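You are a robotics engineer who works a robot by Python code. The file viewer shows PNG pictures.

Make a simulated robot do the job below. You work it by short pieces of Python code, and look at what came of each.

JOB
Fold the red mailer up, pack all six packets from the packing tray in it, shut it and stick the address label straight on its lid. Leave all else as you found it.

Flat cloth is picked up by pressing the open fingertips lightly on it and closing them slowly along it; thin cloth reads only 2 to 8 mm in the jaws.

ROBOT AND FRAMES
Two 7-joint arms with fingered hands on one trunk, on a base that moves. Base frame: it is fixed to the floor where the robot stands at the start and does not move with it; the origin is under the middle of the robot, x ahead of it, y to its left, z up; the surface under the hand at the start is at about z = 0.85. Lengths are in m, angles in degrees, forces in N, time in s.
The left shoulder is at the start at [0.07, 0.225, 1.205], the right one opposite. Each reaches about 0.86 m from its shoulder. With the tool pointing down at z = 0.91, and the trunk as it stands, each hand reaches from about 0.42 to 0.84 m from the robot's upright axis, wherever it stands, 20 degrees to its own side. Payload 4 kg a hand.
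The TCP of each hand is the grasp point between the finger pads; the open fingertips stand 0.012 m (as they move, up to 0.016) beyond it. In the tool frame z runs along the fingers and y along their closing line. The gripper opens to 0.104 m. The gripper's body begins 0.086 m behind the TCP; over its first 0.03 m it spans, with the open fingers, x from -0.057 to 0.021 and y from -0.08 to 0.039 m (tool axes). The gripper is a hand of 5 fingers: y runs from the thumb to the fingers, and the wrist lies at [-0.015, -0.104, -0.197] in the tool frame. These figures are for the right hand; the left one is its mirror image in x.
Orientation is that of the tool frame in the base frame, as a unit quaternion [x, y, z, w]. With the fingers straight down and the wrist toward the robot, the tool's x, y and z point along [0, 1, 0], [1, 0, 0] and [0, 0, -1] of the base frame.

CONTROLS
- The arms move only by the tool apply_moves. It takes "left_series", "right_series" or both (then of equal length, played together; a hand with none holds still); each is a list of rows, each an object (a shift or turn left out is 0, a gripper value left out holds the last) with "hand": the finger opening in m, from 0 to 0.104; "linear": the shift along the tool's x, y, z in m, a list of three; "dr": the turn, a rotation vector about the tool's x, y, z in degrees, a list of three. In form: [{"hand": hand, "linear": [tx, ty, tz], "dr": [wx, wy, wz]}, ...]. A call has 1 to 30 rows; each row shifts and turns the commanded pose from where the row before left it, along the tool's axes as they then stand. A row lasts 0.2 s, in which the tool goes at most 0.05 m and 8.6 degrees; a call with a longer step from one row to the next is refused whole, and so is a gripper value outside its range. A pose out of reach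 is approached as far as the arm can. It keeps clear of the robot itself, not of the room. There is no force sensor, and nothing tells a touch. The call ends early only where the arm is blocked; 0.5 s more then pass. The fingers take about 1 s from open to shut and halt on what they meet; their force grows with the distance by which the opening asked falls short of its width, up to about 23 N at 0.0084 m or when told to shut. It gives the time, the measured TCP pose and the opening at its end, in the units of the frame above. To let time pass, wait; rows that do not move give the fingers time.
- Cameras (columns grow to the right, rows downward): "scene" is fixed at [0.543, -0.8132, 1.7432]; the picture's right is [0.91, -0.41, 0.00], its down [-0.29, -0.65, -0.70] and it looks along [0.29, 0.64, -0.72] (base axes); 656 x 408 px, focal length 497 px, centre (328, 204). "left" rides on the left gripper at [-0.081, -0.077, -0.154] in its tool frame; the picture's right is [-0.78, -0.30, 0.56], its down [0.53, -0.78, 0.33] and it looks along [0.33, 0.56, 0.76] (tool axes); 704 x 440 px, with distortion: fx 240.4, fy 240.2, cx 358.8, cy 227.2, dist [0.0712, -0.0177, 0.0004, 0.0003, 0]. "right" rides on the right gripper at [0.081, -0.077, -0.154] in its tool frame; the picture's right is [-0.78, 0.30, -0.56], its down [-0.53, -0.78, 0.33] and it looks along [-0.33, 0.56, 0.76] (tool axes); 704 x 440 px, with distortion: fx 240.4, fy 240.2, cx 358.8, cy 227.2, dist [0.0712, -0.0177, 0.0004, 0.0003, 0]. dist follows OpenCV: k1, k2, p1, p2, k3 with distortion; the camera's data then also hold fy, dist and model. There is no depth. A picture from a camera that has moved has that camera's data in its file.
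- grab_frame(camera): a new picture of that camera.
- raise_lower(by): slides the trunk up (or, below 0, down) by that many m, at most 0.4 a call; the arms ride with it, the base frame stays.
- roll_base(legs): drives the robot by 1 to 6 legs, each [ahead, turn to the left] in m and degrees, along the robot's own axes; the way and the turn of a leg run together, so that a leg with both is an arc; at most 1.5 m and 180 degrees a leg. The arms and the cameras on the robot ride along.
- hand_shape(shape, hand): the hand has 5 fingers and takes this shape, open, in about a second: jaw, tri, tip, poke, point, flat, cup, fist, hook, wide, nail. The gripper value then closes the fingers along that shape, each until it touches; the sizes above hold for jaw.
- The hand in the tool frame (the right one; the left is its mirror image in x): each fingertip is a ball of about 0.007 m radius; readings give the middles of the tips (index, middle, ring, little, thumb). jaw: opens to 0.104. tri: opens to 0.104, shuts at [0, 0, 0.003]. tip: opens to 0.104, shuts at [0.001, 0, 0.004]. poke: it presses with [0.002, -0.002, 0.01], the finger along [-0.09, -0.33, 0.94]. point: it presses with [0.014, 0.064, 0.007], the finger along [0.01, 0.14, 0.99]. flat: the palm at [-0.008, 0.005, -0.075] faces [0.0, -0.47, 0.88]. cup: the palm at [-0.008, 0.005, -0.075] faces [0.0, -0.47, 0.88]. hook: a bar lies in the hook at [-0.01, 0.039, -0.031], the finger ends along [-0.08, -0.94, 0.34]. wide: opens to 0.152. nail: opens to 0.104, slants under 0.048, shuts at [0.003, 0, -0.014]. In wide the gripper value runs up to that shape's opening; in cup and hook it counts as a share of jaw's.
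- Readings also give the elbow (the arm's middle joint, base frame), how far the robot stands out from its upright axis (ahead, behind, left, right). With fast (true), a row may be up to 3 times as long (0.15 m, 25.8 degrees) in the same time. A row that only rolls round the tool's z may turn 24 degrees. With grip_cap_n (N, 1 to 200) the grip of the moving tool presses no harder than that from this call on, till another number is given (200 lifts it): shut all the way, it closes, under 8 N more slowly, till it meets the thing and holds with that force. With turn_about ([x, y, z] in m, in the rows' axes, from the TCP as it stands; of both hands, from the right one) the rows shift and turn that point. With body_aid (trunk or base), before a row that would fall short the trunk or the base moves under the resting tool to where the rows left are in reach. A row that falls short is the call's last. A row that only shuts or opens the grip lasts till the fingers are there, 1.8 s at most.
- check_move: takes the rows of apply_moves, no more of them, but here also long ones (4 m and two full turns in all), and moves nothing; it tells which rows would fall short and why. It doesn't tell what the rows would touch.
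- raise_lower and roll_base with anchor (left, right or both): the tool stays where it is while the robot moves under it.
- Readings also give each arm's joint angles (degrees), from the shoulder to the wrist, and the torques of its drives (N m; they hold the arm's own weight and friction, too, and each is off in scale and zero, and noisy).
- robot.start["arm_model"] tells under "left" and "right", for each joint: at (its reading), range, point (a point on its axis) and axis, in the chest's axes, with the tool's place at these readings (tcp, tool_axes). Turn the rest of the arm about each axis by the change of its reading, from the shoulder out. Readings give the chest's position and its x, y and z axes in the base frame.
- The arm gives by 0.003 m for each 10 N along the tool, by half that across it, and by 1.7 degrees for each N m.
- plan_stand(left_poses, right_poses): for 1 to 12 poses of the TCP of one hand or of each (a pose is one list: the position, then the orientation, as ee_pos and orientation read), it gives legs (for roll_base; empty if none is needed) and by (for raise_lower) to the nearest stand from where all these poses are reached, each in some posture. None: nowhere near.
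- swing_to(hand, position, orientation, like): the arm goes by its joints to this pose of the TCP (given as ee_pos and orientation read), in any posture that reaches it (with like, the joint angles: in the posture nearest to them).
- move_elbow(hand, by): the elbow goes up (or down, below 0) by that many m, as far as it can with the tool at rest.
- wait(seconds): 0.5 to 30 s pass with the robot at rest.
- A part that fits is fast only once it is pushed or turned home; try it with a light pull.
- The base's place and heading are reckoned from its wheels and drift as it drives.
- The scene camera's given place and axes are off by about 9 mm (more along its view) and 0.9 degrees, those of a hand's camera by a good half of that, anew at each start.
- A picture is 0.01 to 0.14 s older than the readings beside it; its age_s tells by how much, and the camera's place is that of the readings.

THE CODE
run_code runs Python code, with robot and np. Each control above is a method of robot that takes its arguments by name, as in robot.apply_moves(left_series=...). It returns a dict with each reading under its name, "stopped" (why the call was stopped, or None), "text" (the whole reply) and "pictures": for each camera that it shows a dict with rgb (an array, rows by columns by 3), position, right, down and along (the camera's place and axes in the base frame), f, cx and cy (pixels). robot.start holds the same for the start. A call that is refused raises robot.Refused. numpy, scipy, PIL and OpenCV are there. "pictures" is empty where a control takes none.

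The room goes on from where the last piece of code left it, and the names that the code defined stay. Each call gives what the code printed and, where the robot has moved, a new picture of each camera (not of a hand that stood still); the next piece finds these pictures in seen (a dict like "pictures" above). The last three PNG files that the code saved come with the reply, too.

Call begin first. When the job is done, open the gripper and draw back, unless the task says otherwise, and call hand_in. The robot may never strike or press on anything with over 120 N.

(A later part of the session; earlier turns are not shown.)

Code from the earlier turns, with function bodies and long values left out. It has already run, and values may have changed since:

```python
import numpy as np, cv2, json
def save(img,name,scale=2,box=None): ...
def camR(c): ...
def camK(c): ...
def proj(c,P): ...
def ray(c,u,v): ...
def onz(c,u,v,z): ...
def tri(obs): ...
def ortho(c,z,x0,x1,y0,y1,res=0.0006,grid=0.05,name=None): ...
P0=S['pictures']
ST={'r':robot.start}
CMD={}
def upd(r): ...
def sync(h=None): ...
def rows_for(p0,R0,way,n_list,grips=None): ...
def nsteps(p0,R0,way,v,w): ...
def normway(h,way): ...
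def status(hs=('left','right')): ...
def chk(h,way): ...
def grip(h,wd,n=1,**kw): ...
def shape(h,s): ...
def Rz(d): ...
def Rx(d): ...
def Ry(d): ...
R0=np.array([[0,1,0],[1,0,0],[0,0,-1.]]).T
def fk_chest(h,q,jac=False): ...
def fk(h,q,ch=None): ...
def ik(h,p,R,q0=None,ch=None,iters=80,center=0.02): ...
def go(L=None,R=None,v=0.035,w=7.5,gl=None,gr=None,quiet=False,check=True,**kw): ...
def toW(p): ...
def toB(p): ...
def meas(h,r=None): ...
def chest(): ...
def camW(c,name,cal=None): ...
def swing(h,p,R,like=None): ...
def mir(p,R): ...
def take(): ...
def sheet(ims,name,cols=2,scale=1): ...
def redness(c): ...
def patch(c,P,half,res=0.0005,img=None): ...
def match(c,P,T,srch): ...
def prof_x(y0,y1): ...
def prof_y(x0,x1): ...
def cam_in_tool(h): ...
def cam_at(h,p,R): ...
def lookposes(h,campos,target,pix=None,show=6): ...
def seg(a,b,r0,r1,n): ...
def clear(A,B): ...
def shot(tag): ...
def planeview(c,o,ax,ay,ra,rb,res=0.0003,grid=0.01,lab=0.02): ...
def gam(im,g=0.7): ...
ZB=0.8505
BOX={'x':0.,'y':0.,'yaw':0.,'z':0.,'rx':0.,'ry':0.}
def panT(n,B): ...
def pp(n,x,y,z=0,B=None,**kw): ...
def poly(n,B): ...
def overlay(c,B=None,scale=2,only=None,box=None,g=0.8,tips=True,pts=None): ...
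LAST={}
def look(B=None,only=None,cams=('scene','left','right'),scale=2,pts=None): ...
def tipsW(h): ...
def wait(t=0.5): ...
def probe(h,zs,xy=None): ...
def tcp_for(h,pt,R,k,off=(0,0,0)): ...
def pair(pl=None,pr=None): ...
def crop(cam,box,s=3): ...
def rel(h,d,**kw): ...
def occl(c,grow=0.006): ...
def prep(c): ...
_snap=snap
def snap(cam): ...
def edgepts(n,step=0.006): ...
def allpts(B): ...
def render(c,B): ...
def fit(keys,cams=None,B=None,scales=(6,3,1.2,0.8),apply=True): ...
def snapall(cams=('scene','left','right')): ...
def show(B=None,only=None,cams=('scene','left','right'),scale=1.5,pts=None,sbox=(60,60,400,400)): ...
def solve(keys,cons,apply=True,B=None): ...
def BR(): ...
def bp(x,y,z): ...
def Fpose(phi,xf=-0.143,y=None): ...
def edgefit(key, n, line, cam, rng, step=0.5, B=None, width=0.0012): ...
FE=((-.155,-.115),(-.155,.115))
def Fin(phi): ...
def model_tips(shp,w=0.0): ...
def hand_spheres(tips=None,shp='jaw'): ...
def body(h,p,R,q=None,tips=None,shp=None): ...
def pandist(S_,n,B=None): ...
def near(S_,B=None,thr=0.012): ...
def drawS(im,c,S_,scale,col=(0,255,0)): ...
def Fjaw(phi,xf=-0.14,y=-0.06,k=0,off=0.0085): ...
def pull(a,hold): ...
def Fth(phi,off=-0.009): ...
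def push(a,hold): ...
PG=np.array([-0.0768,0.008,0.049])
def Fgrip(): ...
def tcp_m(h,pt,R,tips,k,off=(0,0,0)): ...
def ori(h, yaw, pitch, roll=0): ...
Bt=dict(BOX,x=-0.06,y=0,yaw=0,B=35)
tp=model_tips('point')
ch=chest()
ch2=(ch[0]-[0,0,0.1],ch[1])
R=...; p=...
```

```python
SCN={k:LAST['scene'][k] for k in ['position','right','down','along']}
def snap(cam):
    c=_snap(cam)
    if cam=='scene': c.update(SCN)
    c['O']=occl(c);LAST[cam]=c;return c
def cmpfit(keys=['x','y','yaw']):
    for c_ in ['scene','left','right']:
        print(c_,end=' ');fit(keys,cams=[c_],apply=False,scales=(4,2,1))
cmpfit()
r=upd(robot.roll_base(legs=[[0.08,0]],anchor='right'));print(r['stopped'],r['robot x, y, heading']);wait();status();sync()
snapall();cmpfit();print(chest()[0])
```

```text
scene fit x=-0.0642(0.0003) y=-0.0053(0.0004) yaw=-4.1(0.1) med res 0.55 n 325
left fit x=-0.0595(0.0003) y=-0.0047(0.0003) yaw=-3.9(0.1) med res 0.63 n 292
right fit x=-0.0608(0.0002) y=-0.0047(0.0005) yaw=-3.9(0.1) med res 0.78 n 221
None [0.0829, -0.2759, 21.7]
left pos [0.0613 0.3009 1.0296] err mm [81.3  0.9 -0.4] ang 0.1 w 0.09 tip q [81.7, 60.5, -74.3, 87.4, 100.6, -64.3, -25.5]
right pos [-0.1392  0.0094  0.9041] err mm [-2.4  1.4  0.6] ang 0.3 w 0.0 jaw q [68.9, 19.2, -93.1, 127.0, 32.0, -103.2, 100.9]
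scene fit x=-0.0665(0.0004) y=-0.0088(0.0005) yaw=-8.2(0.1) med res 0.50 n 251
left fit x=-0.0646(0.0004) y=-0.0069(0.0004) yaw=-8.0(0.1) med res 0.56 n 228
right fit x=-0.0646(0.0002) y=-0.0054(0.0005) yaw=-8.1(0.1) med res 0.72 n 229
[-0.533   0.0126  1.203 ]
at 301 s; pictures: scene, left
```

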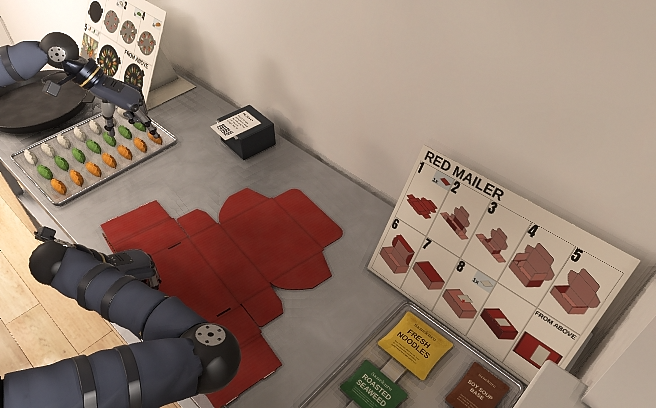

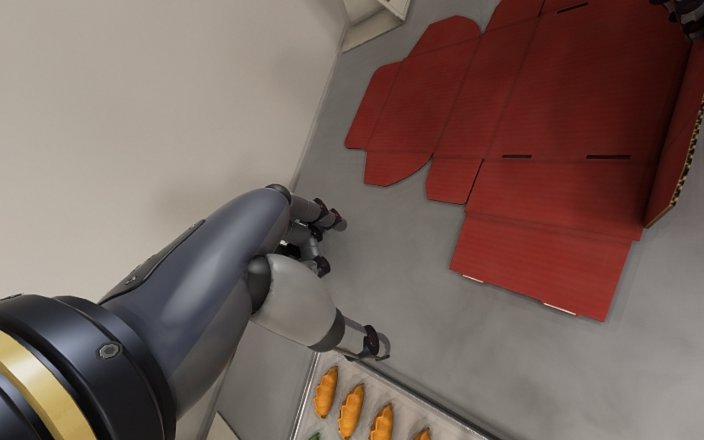

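```python
YH=8
p,R=CMD['right'];p=np.array([-0.137,0.008,0.904])
go(R=(p,Rz(YH)@R0),w=2);wait();snapall();BOX.update(yaw=0,y=0,x=-0.06);fit(['x','y','yaw'],scales=(10,4,2,1))
PIV=np.array([-0.06+0.377,0,0.849]);PG0=p.copy()
def liftpose(a): return PIV+Ry(a)@(PG0-PIV),Ry(a)@Rz(YH)@R0
shape('left','point')
go(L=([0.06,0.36,1.03],ori('left',60,-15)))
go(R=[liftpose(a_) for a_ in [5,10,15,20,25]],v=0.012);wait()
snapall()
c0=PIV+Ry(25)@(np.array([-0.06,0,ZB])-PIV);BOX.update(x=c0[0],z=c0[2]-ZB,ry=27,B=3,lid=3)
fit(['x','y','z','yaw','ry','rx','B','lid'],scales=(20,10,4,2,1));show(cams=('scene','left'))
```

```text
right pos [-0.1375  0.0083  0.9047] err mm [-0.5  0.3  0.7] ang 0.3 w 0.0 jaw q [70.0, 22.8, -93.7, 128.4, 31.6, -96.0, 94.1]
fit x=-0.0609(0.0002) y=-0.0039(0.0003) yaw=-2.2(0.1) med res 0.74 n 717
left point [[-0.0143, 0.0664, -0.0015], [0.0086, -0.0089, -0.0518], [0.0248, -0.0096, -0.0577], [0.0366, -0.0104, -0.0603], [-0.0196, 0.0341, -0.0277]] 0.0 None
left pos [0.0609 0.3595 1.029 ] err mm [ 0.9 -0.5 -1. ] ang 0.4 w 0.0961 point q [70.9, 66.5, -64.6, 77.1, 123.6, -64.0, -58.5]
right pos [-0.0711  0.0083  1.091 ] err mm [0.2 0.3 0.3] ang 0.3 w 0.0 jaw q [89.3, 18.7, -70.4, 99.2, 81.8, -102.1, 69.9]
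fit x=-0.0282(0.0002) y=-0.0079(0.0004) z=0.1624(0.0005) yaw=-6.5(0.1) ry=28.1(0.2) rx=-2.9(0.1) B=2.5(0.5) lid=2.2(0.5) med res 0.75 n 657
at 311 s; pictures: scene, right, left, a.png, b.png
```

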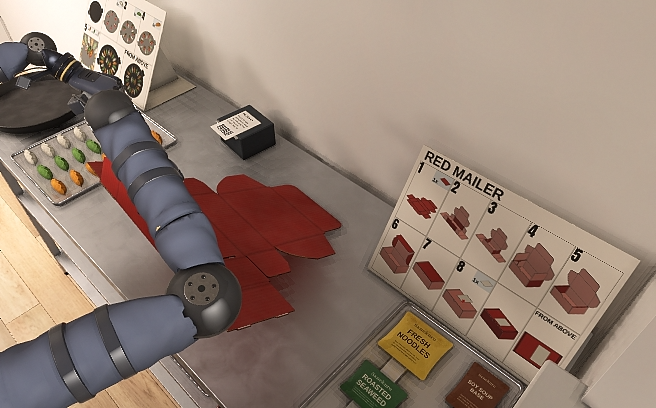

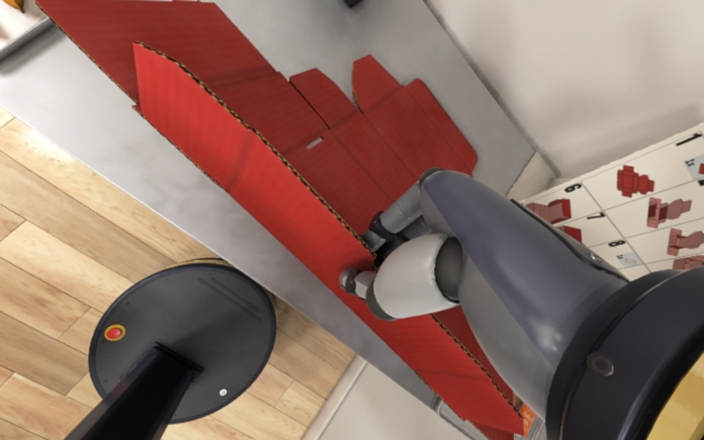

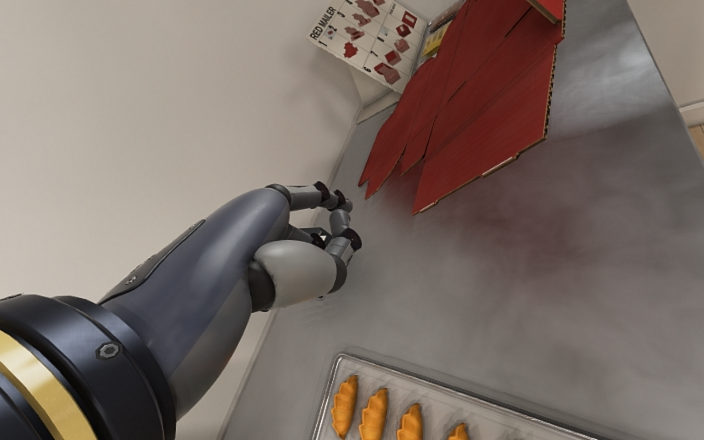

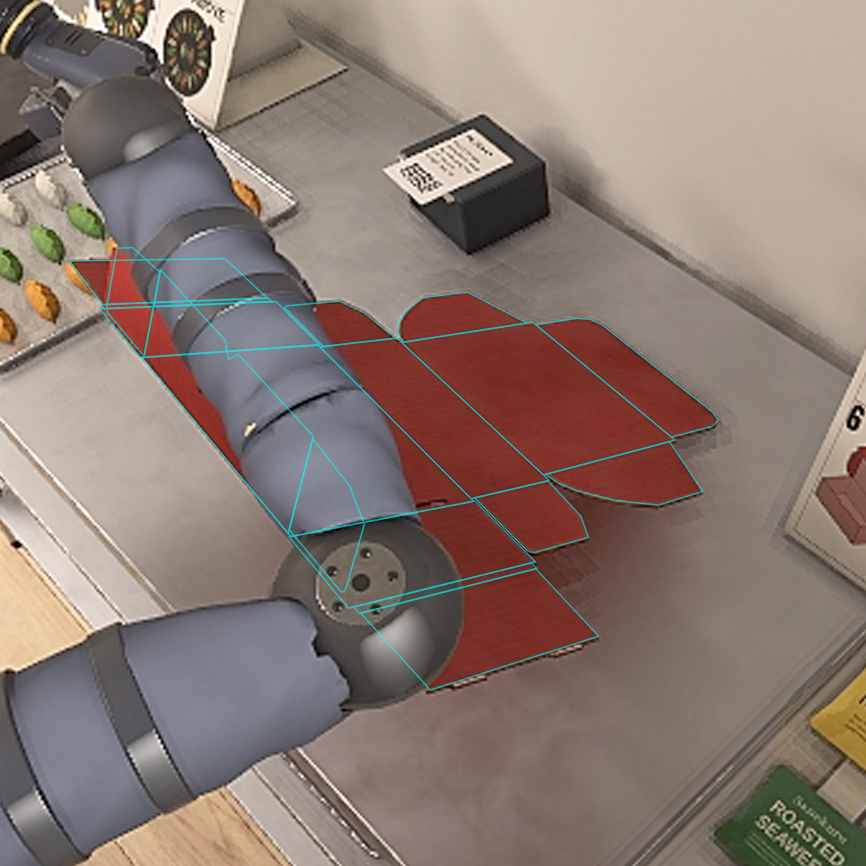

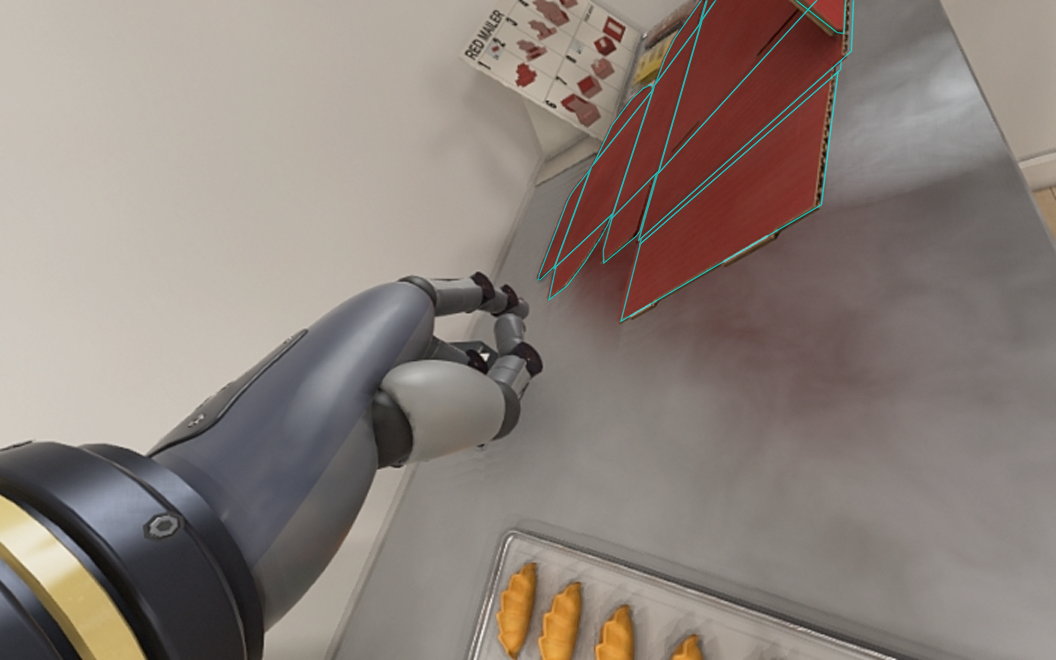

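```python
print(pp('dL',0.222,0.176),pp('dL',0.274,0.176),pp('dL',0.24,0.14))
RP=ori('left',75,-30);tipt=pp('dL',0.24,0.138);tipt[2]=0.849+0.024
pin=tcp_for('left',tipt,RP,0);dirn=Rz(-75)@np.array([1,0,0.])
way=[(pin-dirn*0.09+[0,0,0.08],RP),(pin-dirn*0.07,RP),(pin-dirn*0.03,RP),(pin,RP)]
for w_ in way:
    B=pair(pl=w_);print(near(B['left'],thr=0.02),B['left'][0,:3])
```

```text
[0.1862 0.145  0.9088] [0.2337 0.1398 0.8882] [0.1994 0.1074 0.9033]
left ik err 0.0148 margin 19 [ 66.  25. -36.  21. 110. -83. -95.] minz 0.942
right ik err 0.0000 margin 29 [106.  21. -90.  99.  95. -86.  71.] minz 1.078
clear 0.249
[] [0.141  0.4344 1.0404]
left ik err 0.0382 margin 18 [  61.   23.  -47.   20.  122.  -77. -102.] minz 0.862
right ik err 0.0000 margin 29 [106.  21. -90.  99.  95. -86.  71.] minz 1.078
clear 0.256
['table 13#70'] [0.1462 0.415  0.9604]
left ik err 0.0388 margin 18 [  61.   19.  -47.   20.  121.  -74. -100.] minz 0.862
right ik err 0.0000 margin 29 [106.  21. -90.  99.  95. -86.  71.] minz 1.078
clear 0.245
['dL 12#32', 'IL 11#75', 'table 13#70'] [0.1565 0.3764 0.9604]
left ik err 0.0409 margin 18 [ 62.  17. -48.  20. 121. -71. -99.] minz 0.862
right ik err 0.0000 margin 29 [106.  21. -90.  99.  95. -86.  71.] minz 1.078
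clear 0.236
['dL -7#30', 'IL -8#75', 'table 13#70'] [0.1643 0.3474 0.9604]
at 311 s; pictures: none, as the robot has not moved
```

```python
p,R=CMD['right']
Rq=Rz(5);go(R=(p+[-0.035,-0.05,0],Rq@R),v=0.01,w=2);wait()
snapall();BOX['x']-=0.035;BOX['y']-=0.045;BOX['yaw']+=4
fit(['x','y','z','yaw','ry','rx','B','lid'],scales=(20,10,4,2,1))
print(pp('dL',0.222,0.176),pp('dL',0.274,0.176),pp('dL',0.24,0.14))
for yaw in [60,68]:
  RP=ori('left',yaw,-28);tipt=pp('dL',0.24,0.14);tipt[2]=0.849+0.024
  pin=tcp_for('left',tipt,RP,0);dirn=Rz(-yaw)@np.array([1,0,0.])
  way=[(pin-dirn*0.07+[0,0,0.06],RP),(pin-dirn*0.06,RP),(pin,RP)]
  for w_ in way[1:]:
    B=pair(pl=w_);print(near(B['left'],thr=0.03),B['left'][0,:3])
  chk('left',way)
```

```text
right pos [-0.1068 -0.0437  1.0915] err mm [-0.6 -1.7  0.8] ang 0.3 w 0.0 jaw q [91.5, 29.4, -72.1, 111.1, 87.6, -99.4, 68.0]
fit x=-0.0619(0.0002) y=-0.0540(0.0004) z=0.1619(0.0005) yaw=-0.6(0.1) ry=27.8(0.2) rx=-1.8(0.1) B=2.2(0.6) lid=2.0(0.5) med res 0.71 n 658
[0.1374 0.1199 0.9112] [0.1851 0.1195 0.8904] [0.154  0.0838 0.905 ]
left ik err 0.0000 margin 56 [ 38.  36. -38.  67. 108. -49. -72.] minz 0.864
right ik err 0.0000 margin 30 [107.  31. -90. 111.  97. -85.  67.] minz 1.078
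clear 0.314
['table 15#70'] [0.0292 0.3577 0.9688]
left ik err 0.0000 margin 52 [ 44.  29. -42.  60. 105. -47. -70.] minz 0.864
right ik err 0.0000 margin 30 [107.  31. -90. 111.  97. -85.  67.] minz 1.078
clear 0.281
['dL -3#30', 'IL 1#26', 'table 15#70'] [0.0592 0.3058 0.9688]
every row is in reach
left fingertips at the last pose, as now bent (base frame): [[0.69, 0.057, 0.872], [0.633, 0.128, 0.891], [0.639, 0.144, 0.894], [0.645, 0.155, 0.898], [0.655, 0.078, 0.882]]
left ik err 0.0000 margin 49 [ 45.  30. -34.  51. 108. -63. -83.] minz 0.864
right ik err 0.0000 margin 30 [107.  31. -90. 111.  97. -85.  67.] minz 1.078
clear 0.305
['table 15#70'] [0.0686 0.3724 0.9688]
left ik err 0.0000 margin 44 [ 49.  23. -37.  46. 106. -60. -82.] minz 0.864
right ik err 0.0000 margin 30 [107.  31. -90. 111.  97. -85.  67.] minz 1.078
clear 0.294
['dL -5#30', 'IL 11#26', 'table 15#70'] [0.091  0.3168 0.9688]
every row is in reach
left fingertips at the last pose, as now bent (base frame): [[0.69, 0.057, 0.872], [0.644, 0.136, 0.891], [0.652, 0.15, 0.894], [0.659, 0.16, 0.898], [0.659, 0.082, 0.882]]
at 313 s; pictures: scene, right
```

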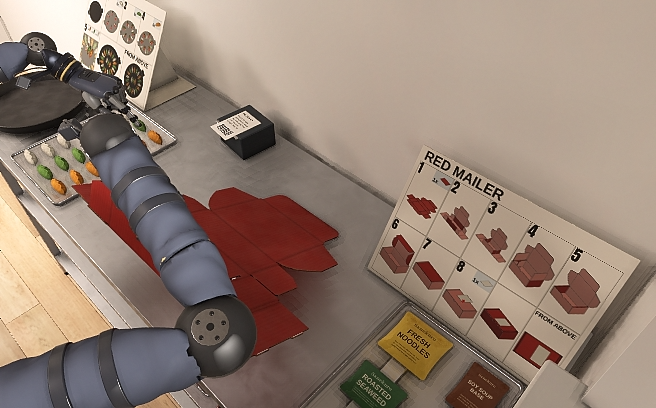

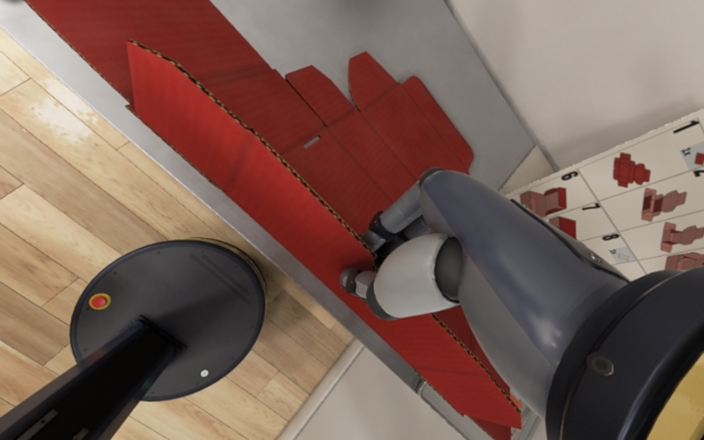

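```python
yaw=73;RP=ori('left',yaw,-28);tipt=pp('dL',0.24,0.14);tipt[2]=0.849+0.023
pin=tcp_for('left',tipt,RP,0);dirn=Rz(-yaw)@np.array([1,0,0.])
way=[(pin-dirn*0.065+[0,0,0.06],RP),(pin-dirn*0.06,RP),(pin,RP)]
go(L=way,v=0.015);wait();snapall();fit(['x','y','z','yaw','ry','rx','B','lid'])
pf=np.array([-0.152,-0.044,0.904]);pc,Rc=CMD['right'];Rf=Rz(YH+5)@R0
def low(t):
    a=25*(1-t);p=pc+(pf-pc)*t;p[0]+=-0.011*4*t*(1-t);return p,Rz(5)@Ry(a)@Rz(YH)@R0
def low2(t):
    p,R=low(t);return p,Rz(5)@Ry(25*(1-t)-6*t)@Rz(YH)@R0
ts=[0.2,0.4,0.6,0.8,1.0]
go(R=[low2(t) for t in ts],L=[(pin+np.array([0.008,0,0.008])*t,RP) for t in ts],v=0.012);wait()
snapall();BOX.update(x=-0.075,z=0.012,ry=-9,rx=0,B=-2,lid=-2)
fit(['x','y','z','yaw','ry','rx','B','lid','dL'],scales=(20,10,4,2,1));show()
```

```text
left pos [0.1514 0.1413 0.8416] err mm [ 0.2  0.6 -1.1] ang 0.1 w 0.0961 point q [59.7, 23.2, -61.5, 33.6, 131.3, -61.4, -93.9]
fit x=-0.0627(0.0002) y=-0.0509(0.0006) z=0.1589(0.0006) yaw=-2.0(0.1) ry=28.8(0.2) rx=0.8(0.1) B=2.7(0.6) lid=3.5(0.4) med res 0.59 n 553
left pos [0.1586 0.1422 0.8489] err mm [-0.6  1.5 -1.8] ang 0.1 w 0.0958 point q [61.8, 21.7, -63.1, 29.8, 132.9, -62.7, -94.8]
right pos [-0.1523 -0.046   0.9039] err mm [-0.3 -2.  -0.1] ang 0.6 w 0.0 jaw q [70.4, 34.1, -100.2, 139.1, 20.9, -92.0, 92.2]
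fit x=-0.0690(0.0002) y=-0.0566(0.0004) z=0.0093(0.0004) yaw=-4.0(0.1) ry=-9.5(0.2) rx=1.5(0.1) B=0.8(0.6) lid=1.0(0.5) dL=5.8(0.5) med res 0.64 n 679
at 324 s; pictures: scene, right, left, a.png, b.png, c.png
```

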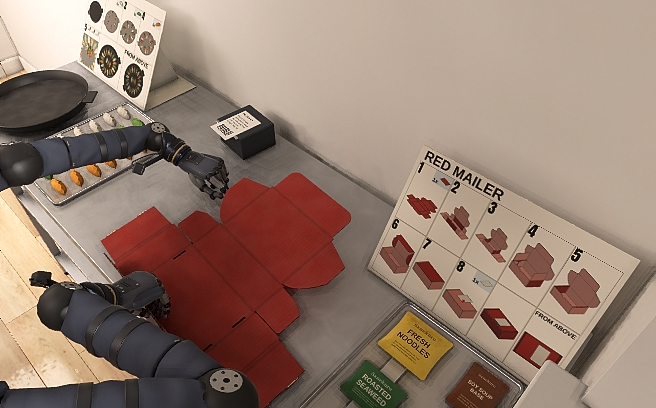

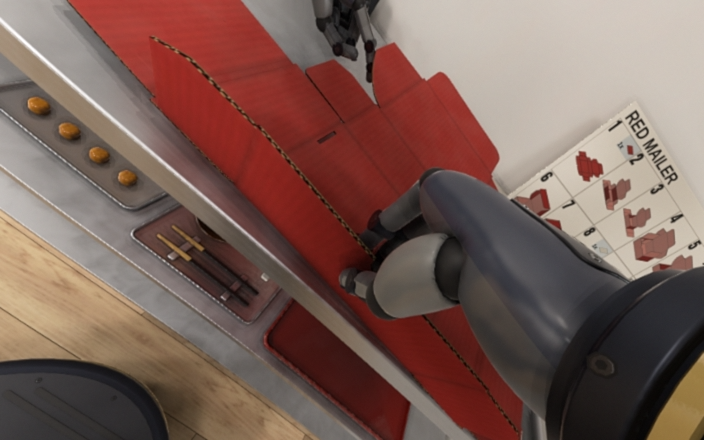

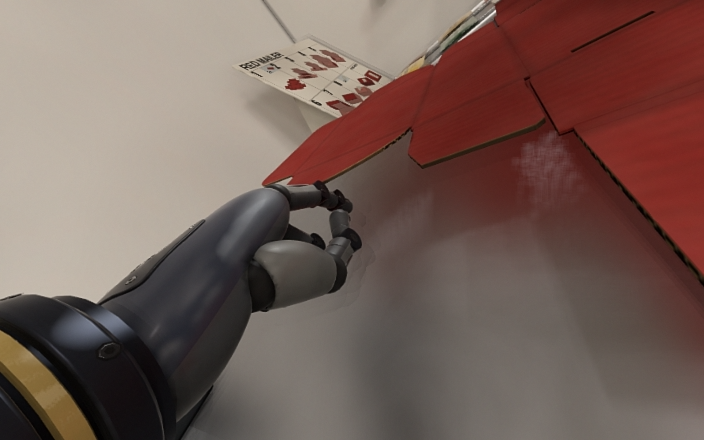

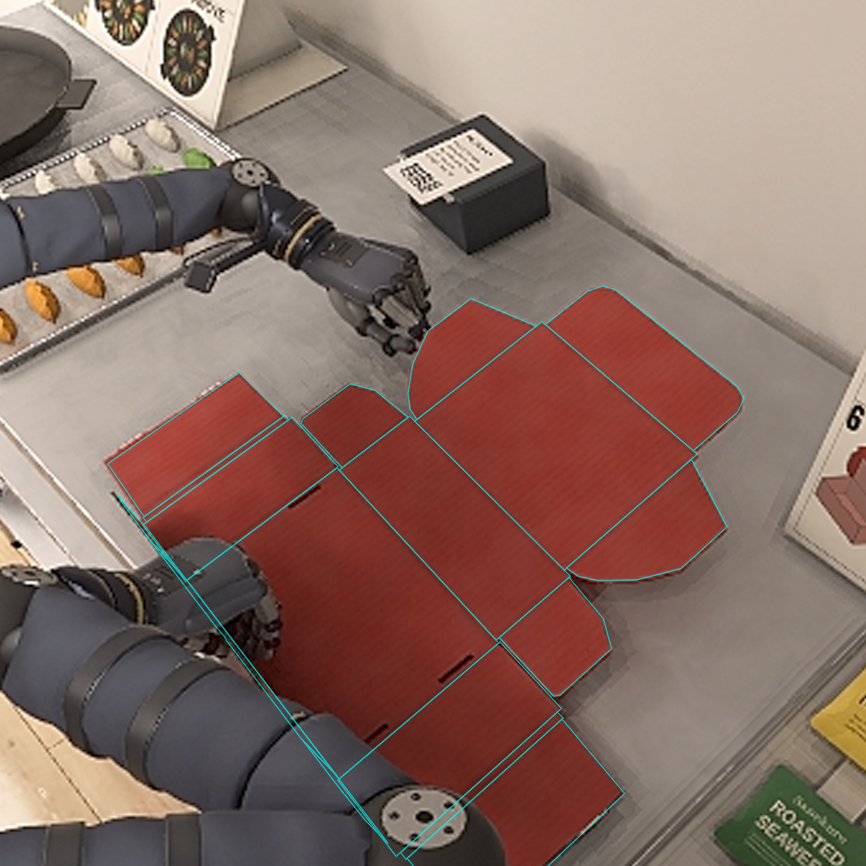

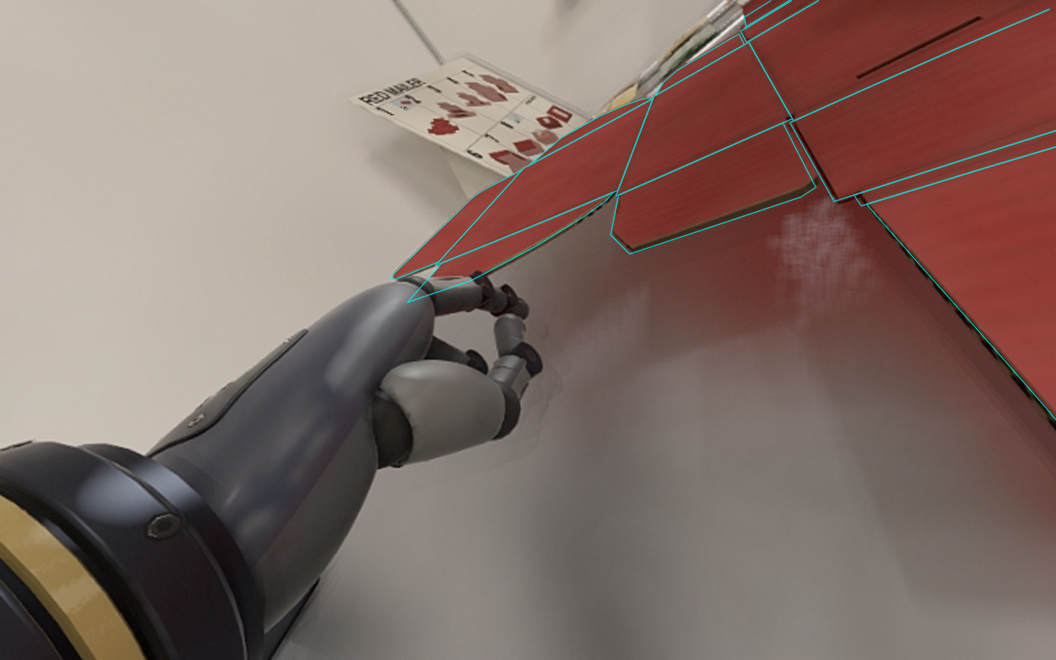

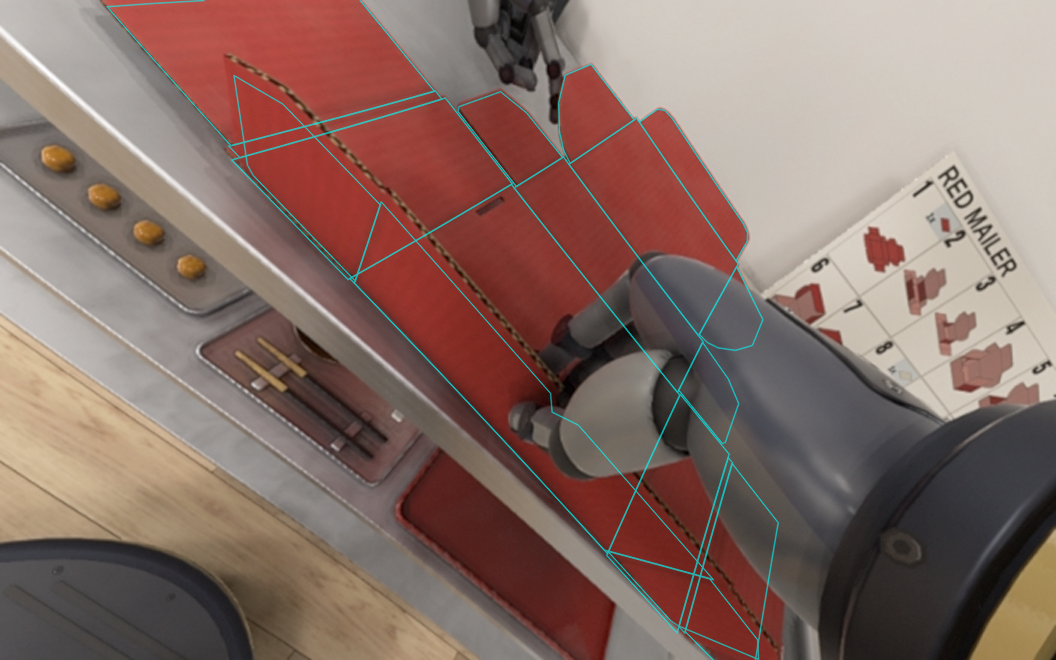

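```python
def inpan(n,P,B=None):
    R,t=panT(n,B or BOX);return (np.asarray(P)-t)@R
print(inpan('dL',tipsW('left')[0]))
rel('right',[-0.004,0.008,0],quiet=True,v=0.004);BOX['x']-=0.004;BOX['y']+=0.008
RP=ori('left',72,-38);tipt=tipsW('left')[0]+[0.008,-0.002,0.012];pin=tcp_for('left',tipt,RP,0)
B=pair(pl=(pin,RP));print(near(B['left']))
go(L=(pin,RP),v=0.005,w=2);wait()
snapall();fit(['x','y','z','yaw','ry','rx','dL'],scales=(6,3,1));print(inpan('dL',tipsW('left')[0]))
grip('right',0.03);rel('right',[0,0,0.055],quiet=True);wait()
snapall();fit(['x','y','z','yaw','ry','rx','dL'],scales=(6,3,1));print(inpan('dL',tipsW('left')[0]))
```

```text
[ 0.2186  0.1547 -0.0311]
left ik err 0.0007 margin 5 [  62.   11.  -22.    7.  105.  -75. -108.] minz 0.871
right ik err 0.0000 margin 5 [ 64.  33. -95. 139.  18. -95.  88.] minz 0.893
clear 0.168
['dL -3#31']
left pos [0.1667 0.1347 0.8518] err mm [-0.7 -0.2 -0. ] ang 0.1 w 0.0958 point q [62.5, 13.8, -55.5, 10.7, 138.9, -72.1, -108.1]
fit x=-0.0709(0.0002) y=-0.0495(0.0003) z=0.0138(0.0003) yaw=-3.8(0.1) ry=-10.2(0.1) rx=1.4(0.1) dL=6.6(0.5) med res 0.64 n 681
[ 0.2307  0.1455 -0.0272]
fit x=-0.0672(0.0002) y=-0.0809(0.0003) z=0.0035(0.0004) yaw=-7.1(0.1) ry=1.2(0.1) rx=-0.3(0.1) dL=-0.4(0.5) med res 0.75 n 675
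[0.2141 0.1918 0.0391]
at 332 s; pictures: scene, right, left
```

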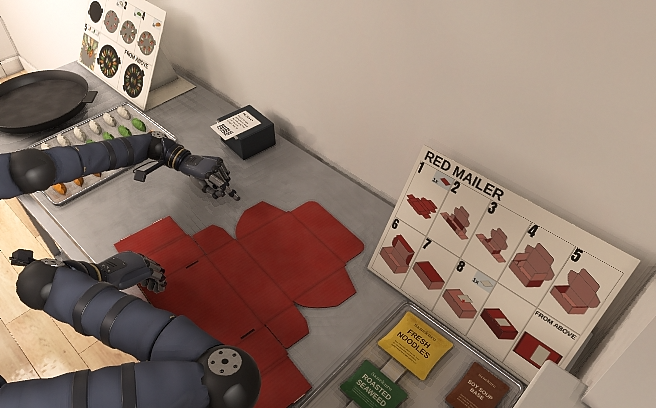

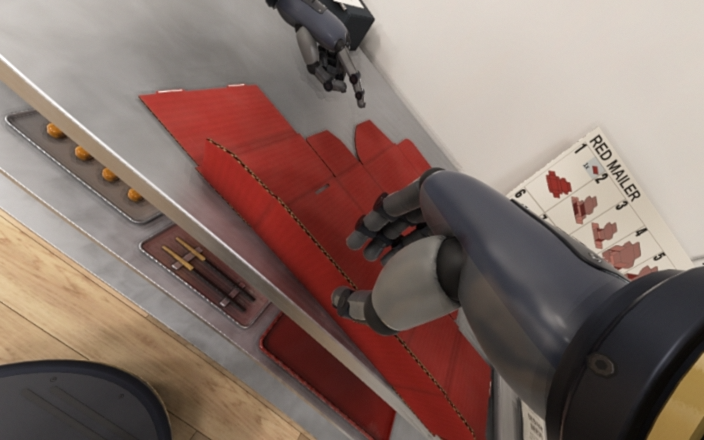

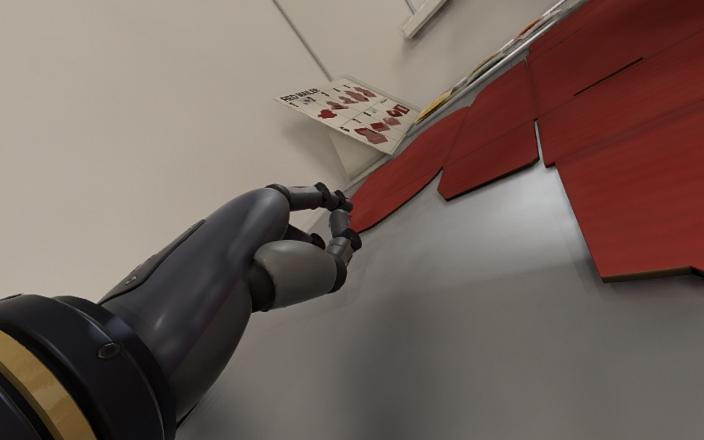

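```python
rel('left',[-0.03,0.06,0.08],quiet=True);go(L=([0.05,0.25,1.0],ori('left',65,-20)),quiet=True)
rel('right',[0.02,0,0.04],quiet=True)
snapall();BOX.update(z=0,ry=0,rx=0,B=0,lid=0,dL=0);fit(['x','y','yaw'])
print([edgefit('F','F',FE,c_,(60,130)) for c_ in ['left','right']])
ortho(camW(P0['scene'],'scene')|SCN,0.86,-0.2,0.5,-0.75,0.6,res=0.001,name='a.png')
ortho(LAST['scene'],0.86,-0.2,0.5,-0.75,0.6,res=0.001,name='b.png')
```

```text
fit x=-0.0670(0.0002) y=-0.0821(0.0003) yaw=-6.5(0.1) med res 1.14 n 759
[(np.float64(85.5), 0.218, 0.07), (np.float64(85.0), 0.184, 0.063)]
at 336 s; pictures: scene, right, left, a.png, b.png
```

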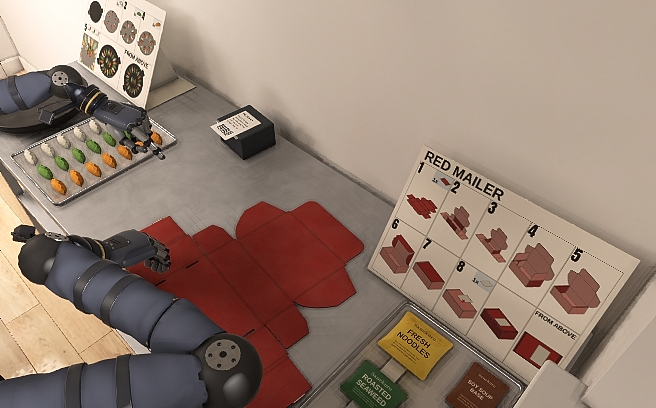

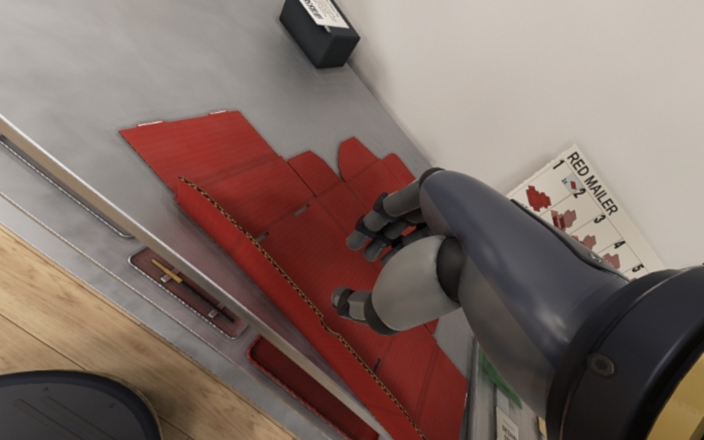

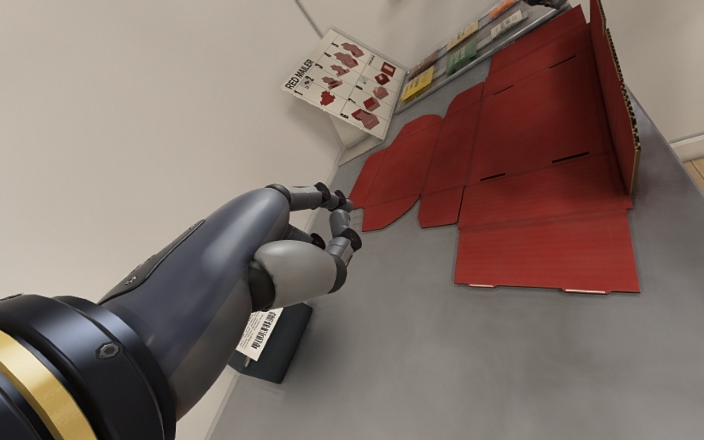

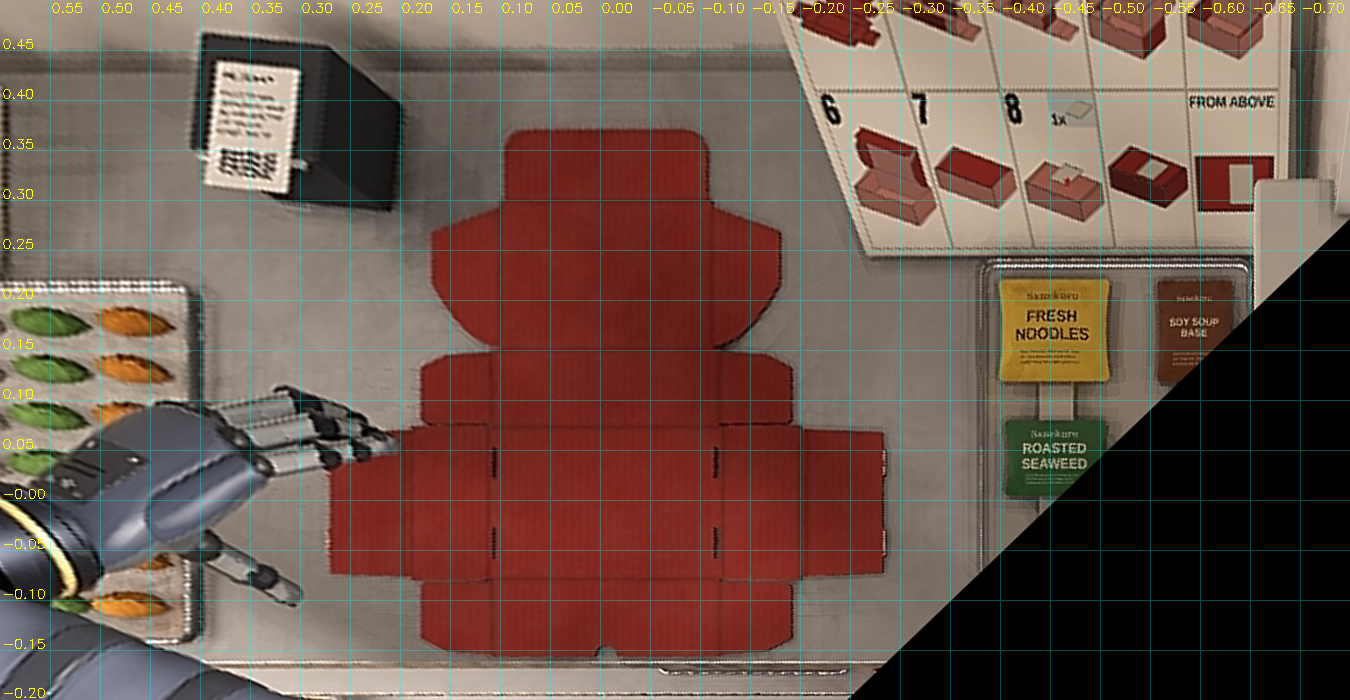

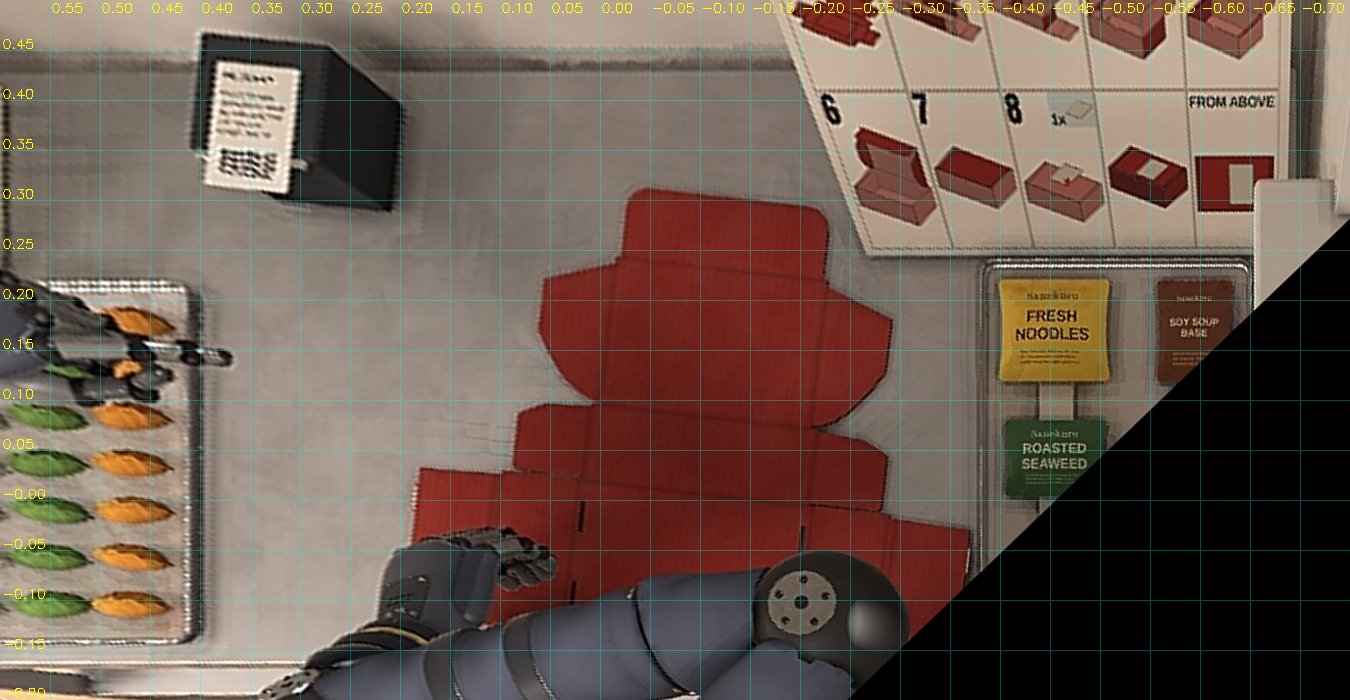

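```python
BOX['F']=85
shape('right','tri');grip('right',0.04);print(ST['r']['right_fingertips'])
shape('left','nail');grip('left',0.046)
def Fgrip(B=None,y=0.004,xf=-0.126):
    B=B or BOX;Rp,t=panT('F',B);return pp('F',xf,y,0,B=B),Rp@Ry(-90)@R0
p,R=Fgrip();print(p,R)
go(R=[(p+[0,0,0.07],R),(p,R)],v=0.02)
grip('right',0.0);wait();print(ST['r']['right_gripper_width'],ST['r']['right_fingertips'])
snapall();fit(['x','y','yaw'])
Bt=dict(BOX,x=-0.062,y=-0.03,yaw=1,F=88);p,R=Fgrip(Bt);go(R=(p+[0,0,0.004],R),v=0.008,w=2);wait()
snapall();BOX.update(Bt);fit(['x','y','yaw'],scales=(15,6,3,1))
```

```text
right tri [[0.0079, 0.0572, 0.004], [-0.0082, 0.0589, 0.0036], [-0.0253, -0.0072, -0.0533], [-0.0355, -0.0076, -0.0585], [0.0005, -0.0584, 0.0024]] 0.0983 None
[[0.0076, 0.0277, 0.0041], [-0.008, 0.0271, 0.0032], [-0.025, -0.0068, -0.0548], [-0.0365, -0.0079, -0.0623], [-0.0005, -0.0281, 0.0029]]
left nail [[0.0, 0.0573, 0.0029], [0.0086, -0.0039, -0.0479], [0.025, -0.0094, -0.0579], [0.0379, -0.0091, -0.0641], [-0.0007, -0.0557, 0.0031]] 0.0949 None
[-0.1471 -0.0689  0.8995] [[ 0.113   0.9898  0.0866]
 [ 0.9936 -0.1125 -0.0098]
 [ 0.      0.0872 -0.9962]]
right pos [-0.1481 -0.0708  0.8988] err mm [-1.1 -1.8 -0.7] ang 0.3 w 0.0399 tri q [75.8, 30.5, -105.6, 137.5, 26.5, -102.1, 113.1]
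0.0 [[0.0084, 0.0, 0.0029], [-0.0112, 0.0005, 0.0012], [-0.0249, -0.0071, -0.0603], [-0.0368, -0.0071, -0.0664], [0.0002, -0.011, 0.003]]
fit x=-0.0694(0.0003) y=-0.0811(0.0003) yaw=-5.4(0.1) med res 0.98 n 741
right pos [-0.1427 -0.0281  0.9042] err mm [-2.1 -0.7  0.5] ang 0.3 w 0.0 tri q [77.7, 25.5, -102.8, 133.0, 32.4, -96.8, 107.0]
fit x=-0.0631(0.0002) y=-0.0286(0.0003) yaw=1.7(0.1) med res 0.71 n 719
at 349 s; pictures: scene, right, left
```

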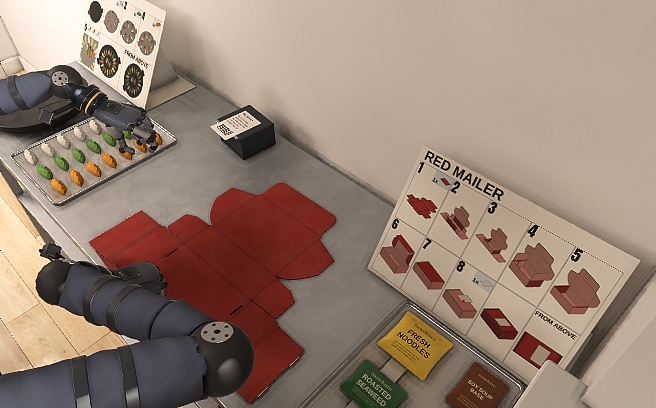

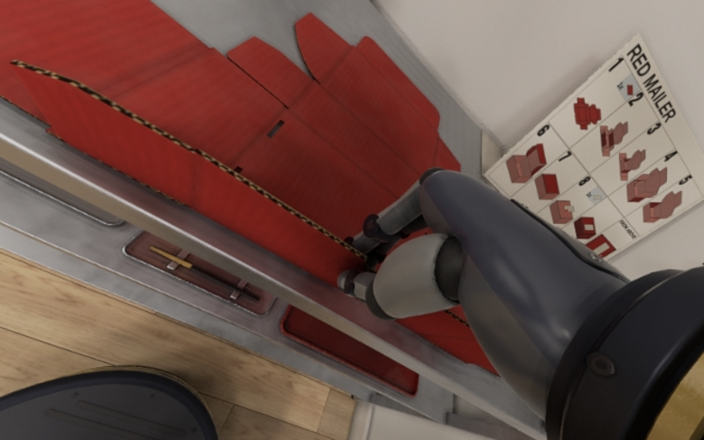

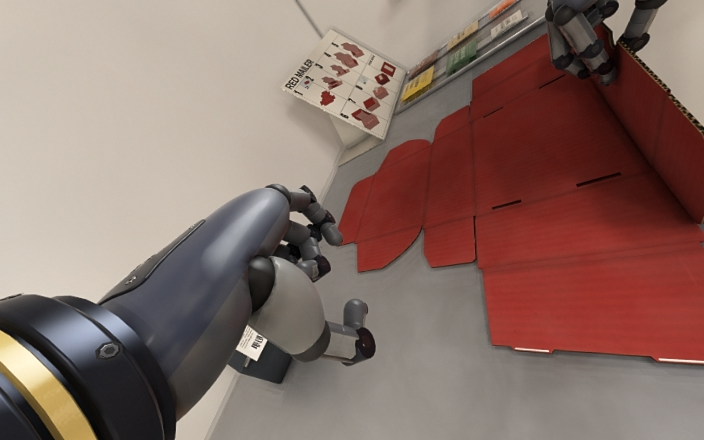

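```python
PG0,RG0=CMD['right'];PG0=PG0.copy();PIV=bp(0.377,0,0.849);BOXflat=dict(BOX)
def liftpose(a): return PIV+Ry(a)@(PG0-PIV),Ry(a*0.9)@RG0
go(L=([0.1,0.27,1.0],ori('left',72,-25)),quiet=True)
go(R=[liftpose(a_) for a_ in [5,10,15,20]],v=0.012);wait()
snapall()
c0=PIV+Ry(20)@(bp(0,0,ZB)-PIV);BOX.update(x=c0[0],z=c0[2]-ZB,ry=22,B=2,lid=2)
fit(['x','y','z','yaw','ry','rx','B','lid'],scales=(20,10,4,2,1))
RT=ori('left',76,-27);tipt=pp('dL',0.25,0.160,-0.012);print(tipt)
pin=tcp_for('left',tipt,RT,4);dirn=Rz(-85)@np.array([1,0,0.])
way=[(pin-dirn*0.04+[0,0,0.04],RT),(pin-dirn*0.035,RT),(pin,RT)]
for w_ in way[1:]:
    B=pair(pl=w_);print(near(B['left'],thr=0.03),B['left'][0,:3])
chk('left',way)
```

```text
right pos [-0.0959 -0.0273  1.0547] err mm [-1.4  0.1 -1.1] ang 0.2 w 0.0 tri q [91.5, 26.7, -79.4, 115.9, 75.2, -97.9, 84.5]
fit x=-0.0400(0.0002) y=-0.0336(0.0004) z=0.1302(0.0004) yaw=-3.6(0.1) ry=21.2(0.3) rx=-0.2(0.1) B=-0.1(0.6) lid=2.0(0.5) med res 0.66 n 677
[0.1997 0.1115 0.8814]
left ik err 0.0283 margin 1 [  72.    6.  -46.    3.  115.  -74. -101.] minz 0.867
right ik err 0.0000 margin 28 [106.  27. -95. 116.  83. -85.  87.] minz 1.044
clear 0.148
['lid 28#34', 'dL 9#35', 'table 18#70'] [0.1765 0.2942 1.0102]
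left ik err 0.0295 margin 1 [  72.    3.  -46.    3.  115.  -71. -100.] minz 0.867
right ik err 0.0000 margin 28 [106.  27. -95. 116.  83. -85.  87.] minz 1.044
clear 0.133
['lid 11#35', 'dL -1#68', 'table 18#70'] [0.1795 0.2593 1.0102]
left hand would fall short: row 1, 2, 3 (row 1: the arm is stretched; short by 0.03 m and 1.0 degrees; the last pose is in reach with the trunk moved by -0.15 m; with body_aid the robot looks for a place from which the rows are in reach)
left fingertips at the last pose, as now bent (base frame): [[0.754, 0.057, 0.907], [0.735, 0.099, 0.921], [0.744, 0.114, 0.927], [0.751, 0.123, 0.932], [0.721, 0.101, 0.88]]
at 354 s; pictures: scene, right, left
```

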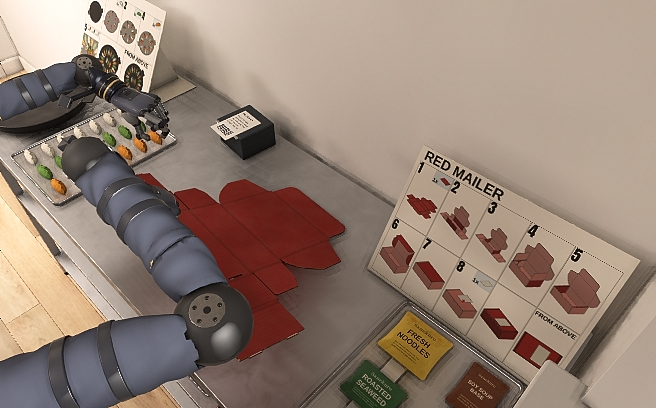

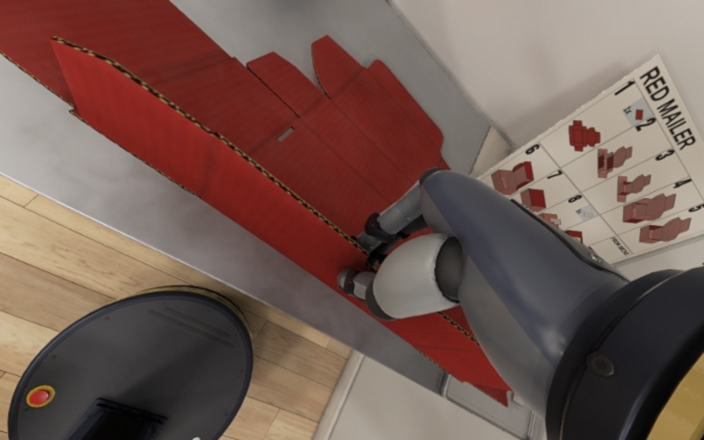

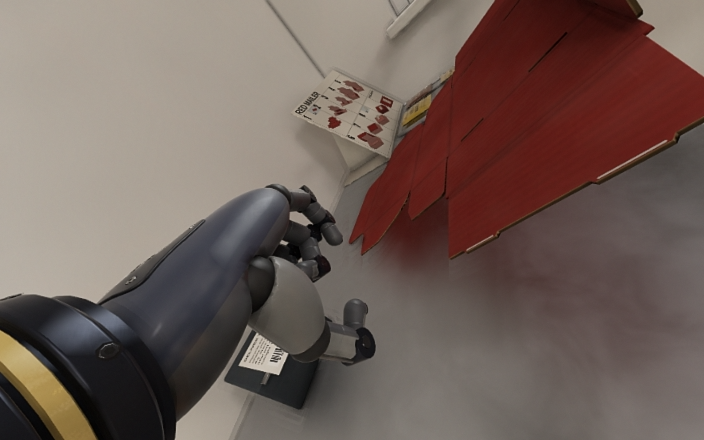

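```python
p,R=CMD['right'];go(R=(p+[-0.025,0,0],Rz(3)@R),v=0.008,w=2,quiet=True);wait()
snapall();BOX['x']-=0.025;BOX['yaw']+=3;fit(['x','y','z','yaw','ry','rx','B','lid'],scales=(10,4,2,1))
RT=ori('left',65,-28);tipt=pp('dL',0.25,0.160,-0.013);print(tipt)
pin=tcp_for('left',tipt,RT,4);dirn=Rz(-85)@np.array([1,0,0.])
way=[(pin-dirn*0.04+[0,0,0.04],RT),(pin-dirn*0.035,RT),(pin,RT)]
for w_ in way[1:]:
    B=pair(pl=w_);print(near(B['left'],thr=0.03),B['left'][0,:3])
go(L=way,v=0.012);wait();snapall();fit(['x','y','z','yaw','ry','rx'],scales=(6,3,1));print(inpan('dL',tipsW('left')[4]))
pc,Rc=CMD['right'];pf=PG0+[-0.012,0,-0.001]
def low(t):
    p=pc+(pf-pc)*t;p[0]+=-0.007*4*t*(1-t);return p,Rz(3*(1-t))@Ry(18*(1-t)-5*t)@RG0
ts=[0.25,0.5,0.75,1.0]
go(R=[low(t) for t in ts],L=[(pin,RT) for t in ts],v=0.012);wait()
snapall();BOX.update(x=-0.075,z=0.009,ry=-7,rx=0,B=0,lid=0)
fit(['x','y','z','yaw','ry','rx','B','lid','dL'],scales=(20,10,4,2,1));print(inpan('dL',tipsW('left')[4]));show(cams=('left',))
```

```text
fit x=-0.0650(0.0003) y=-0.0185(0.0004) z=0.1301(0.0006) yaw=8.1(0.1) ry=19.8(0.4) rx=1.6(0.1) B=-2.2(0.9) lid=3.1(0.8) med res 0.74 n 612
[0.1423 0.1727 0.8865]
left ik err 0.0000 margin 49 [ 50.  28. -36.  51. 105. -61. -76.] minz 0.871
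right ik err 0.0000 margin 23 [107.  28. -95. 121.  84. -84.  88.] minz 1.044
clear 0.247
['dL 11#35', 'table 22#70'] [0.0903 0.3508 1.0127]
left ik err 0.0000 margin 49 [ 51.  26. -39.  53. 104. -57. -73.] minz 0.871
right ik err 0.0000 margin 23 [107.  28. -95. 121.  84. -84.  88.] minz 1.044
clear 0.241
['lid 12#35', 'dL -0#68', 'table 22#70'] [0.0933 0.316  1.0127]
left pos [0.1588 0.1427 0.8877] err mm [1.1 0.1 0.1] ang 0.2 w 0.046 nail q [57.4, 30.9, -58.8, 52.3, 123.5, -49.5, -77.2]
fit x=-0.0636(0.0002) y=-0.0261(0.0004) z=0.1283(0.0003) yaw=4.9(0.1) ry=20.1(0.1) rx=-0.1(0.1) med res 0.57 n 519
[ 0.241   0.1811 -0.008 ]
left pos [0.1586 0.1432 0.8873] err mm [ 1.   0.6 -0.3] ang 0.1 w 0.046 nail q [58.0, 31.1, -60.4, 52.0, 125.3, -49.0, -78.1]
right pos [-0.1532 -0.0275  0.9026] err mm [-0.6 -0.2 -0.1] ang 0.2 w 0.0 tri q [75.5, 23.4, -107.1, 135.4, 23.9, -101.6, 111.2]
fit x=-0.0733(0.0002) y=-0.0286(0.0003) z=0.0034(0.0003) yaw=1.3(0.1) ry=0.3(0.2) rx=-0.1(0.1) B=-0.6(0.6) lid=0.9(0.5) dL=-0.6(0.6) med res 0.53 n 651
[0.221  0.1966 0.035 ]
at 365 s; pictures: scene, right, left, a.png
```

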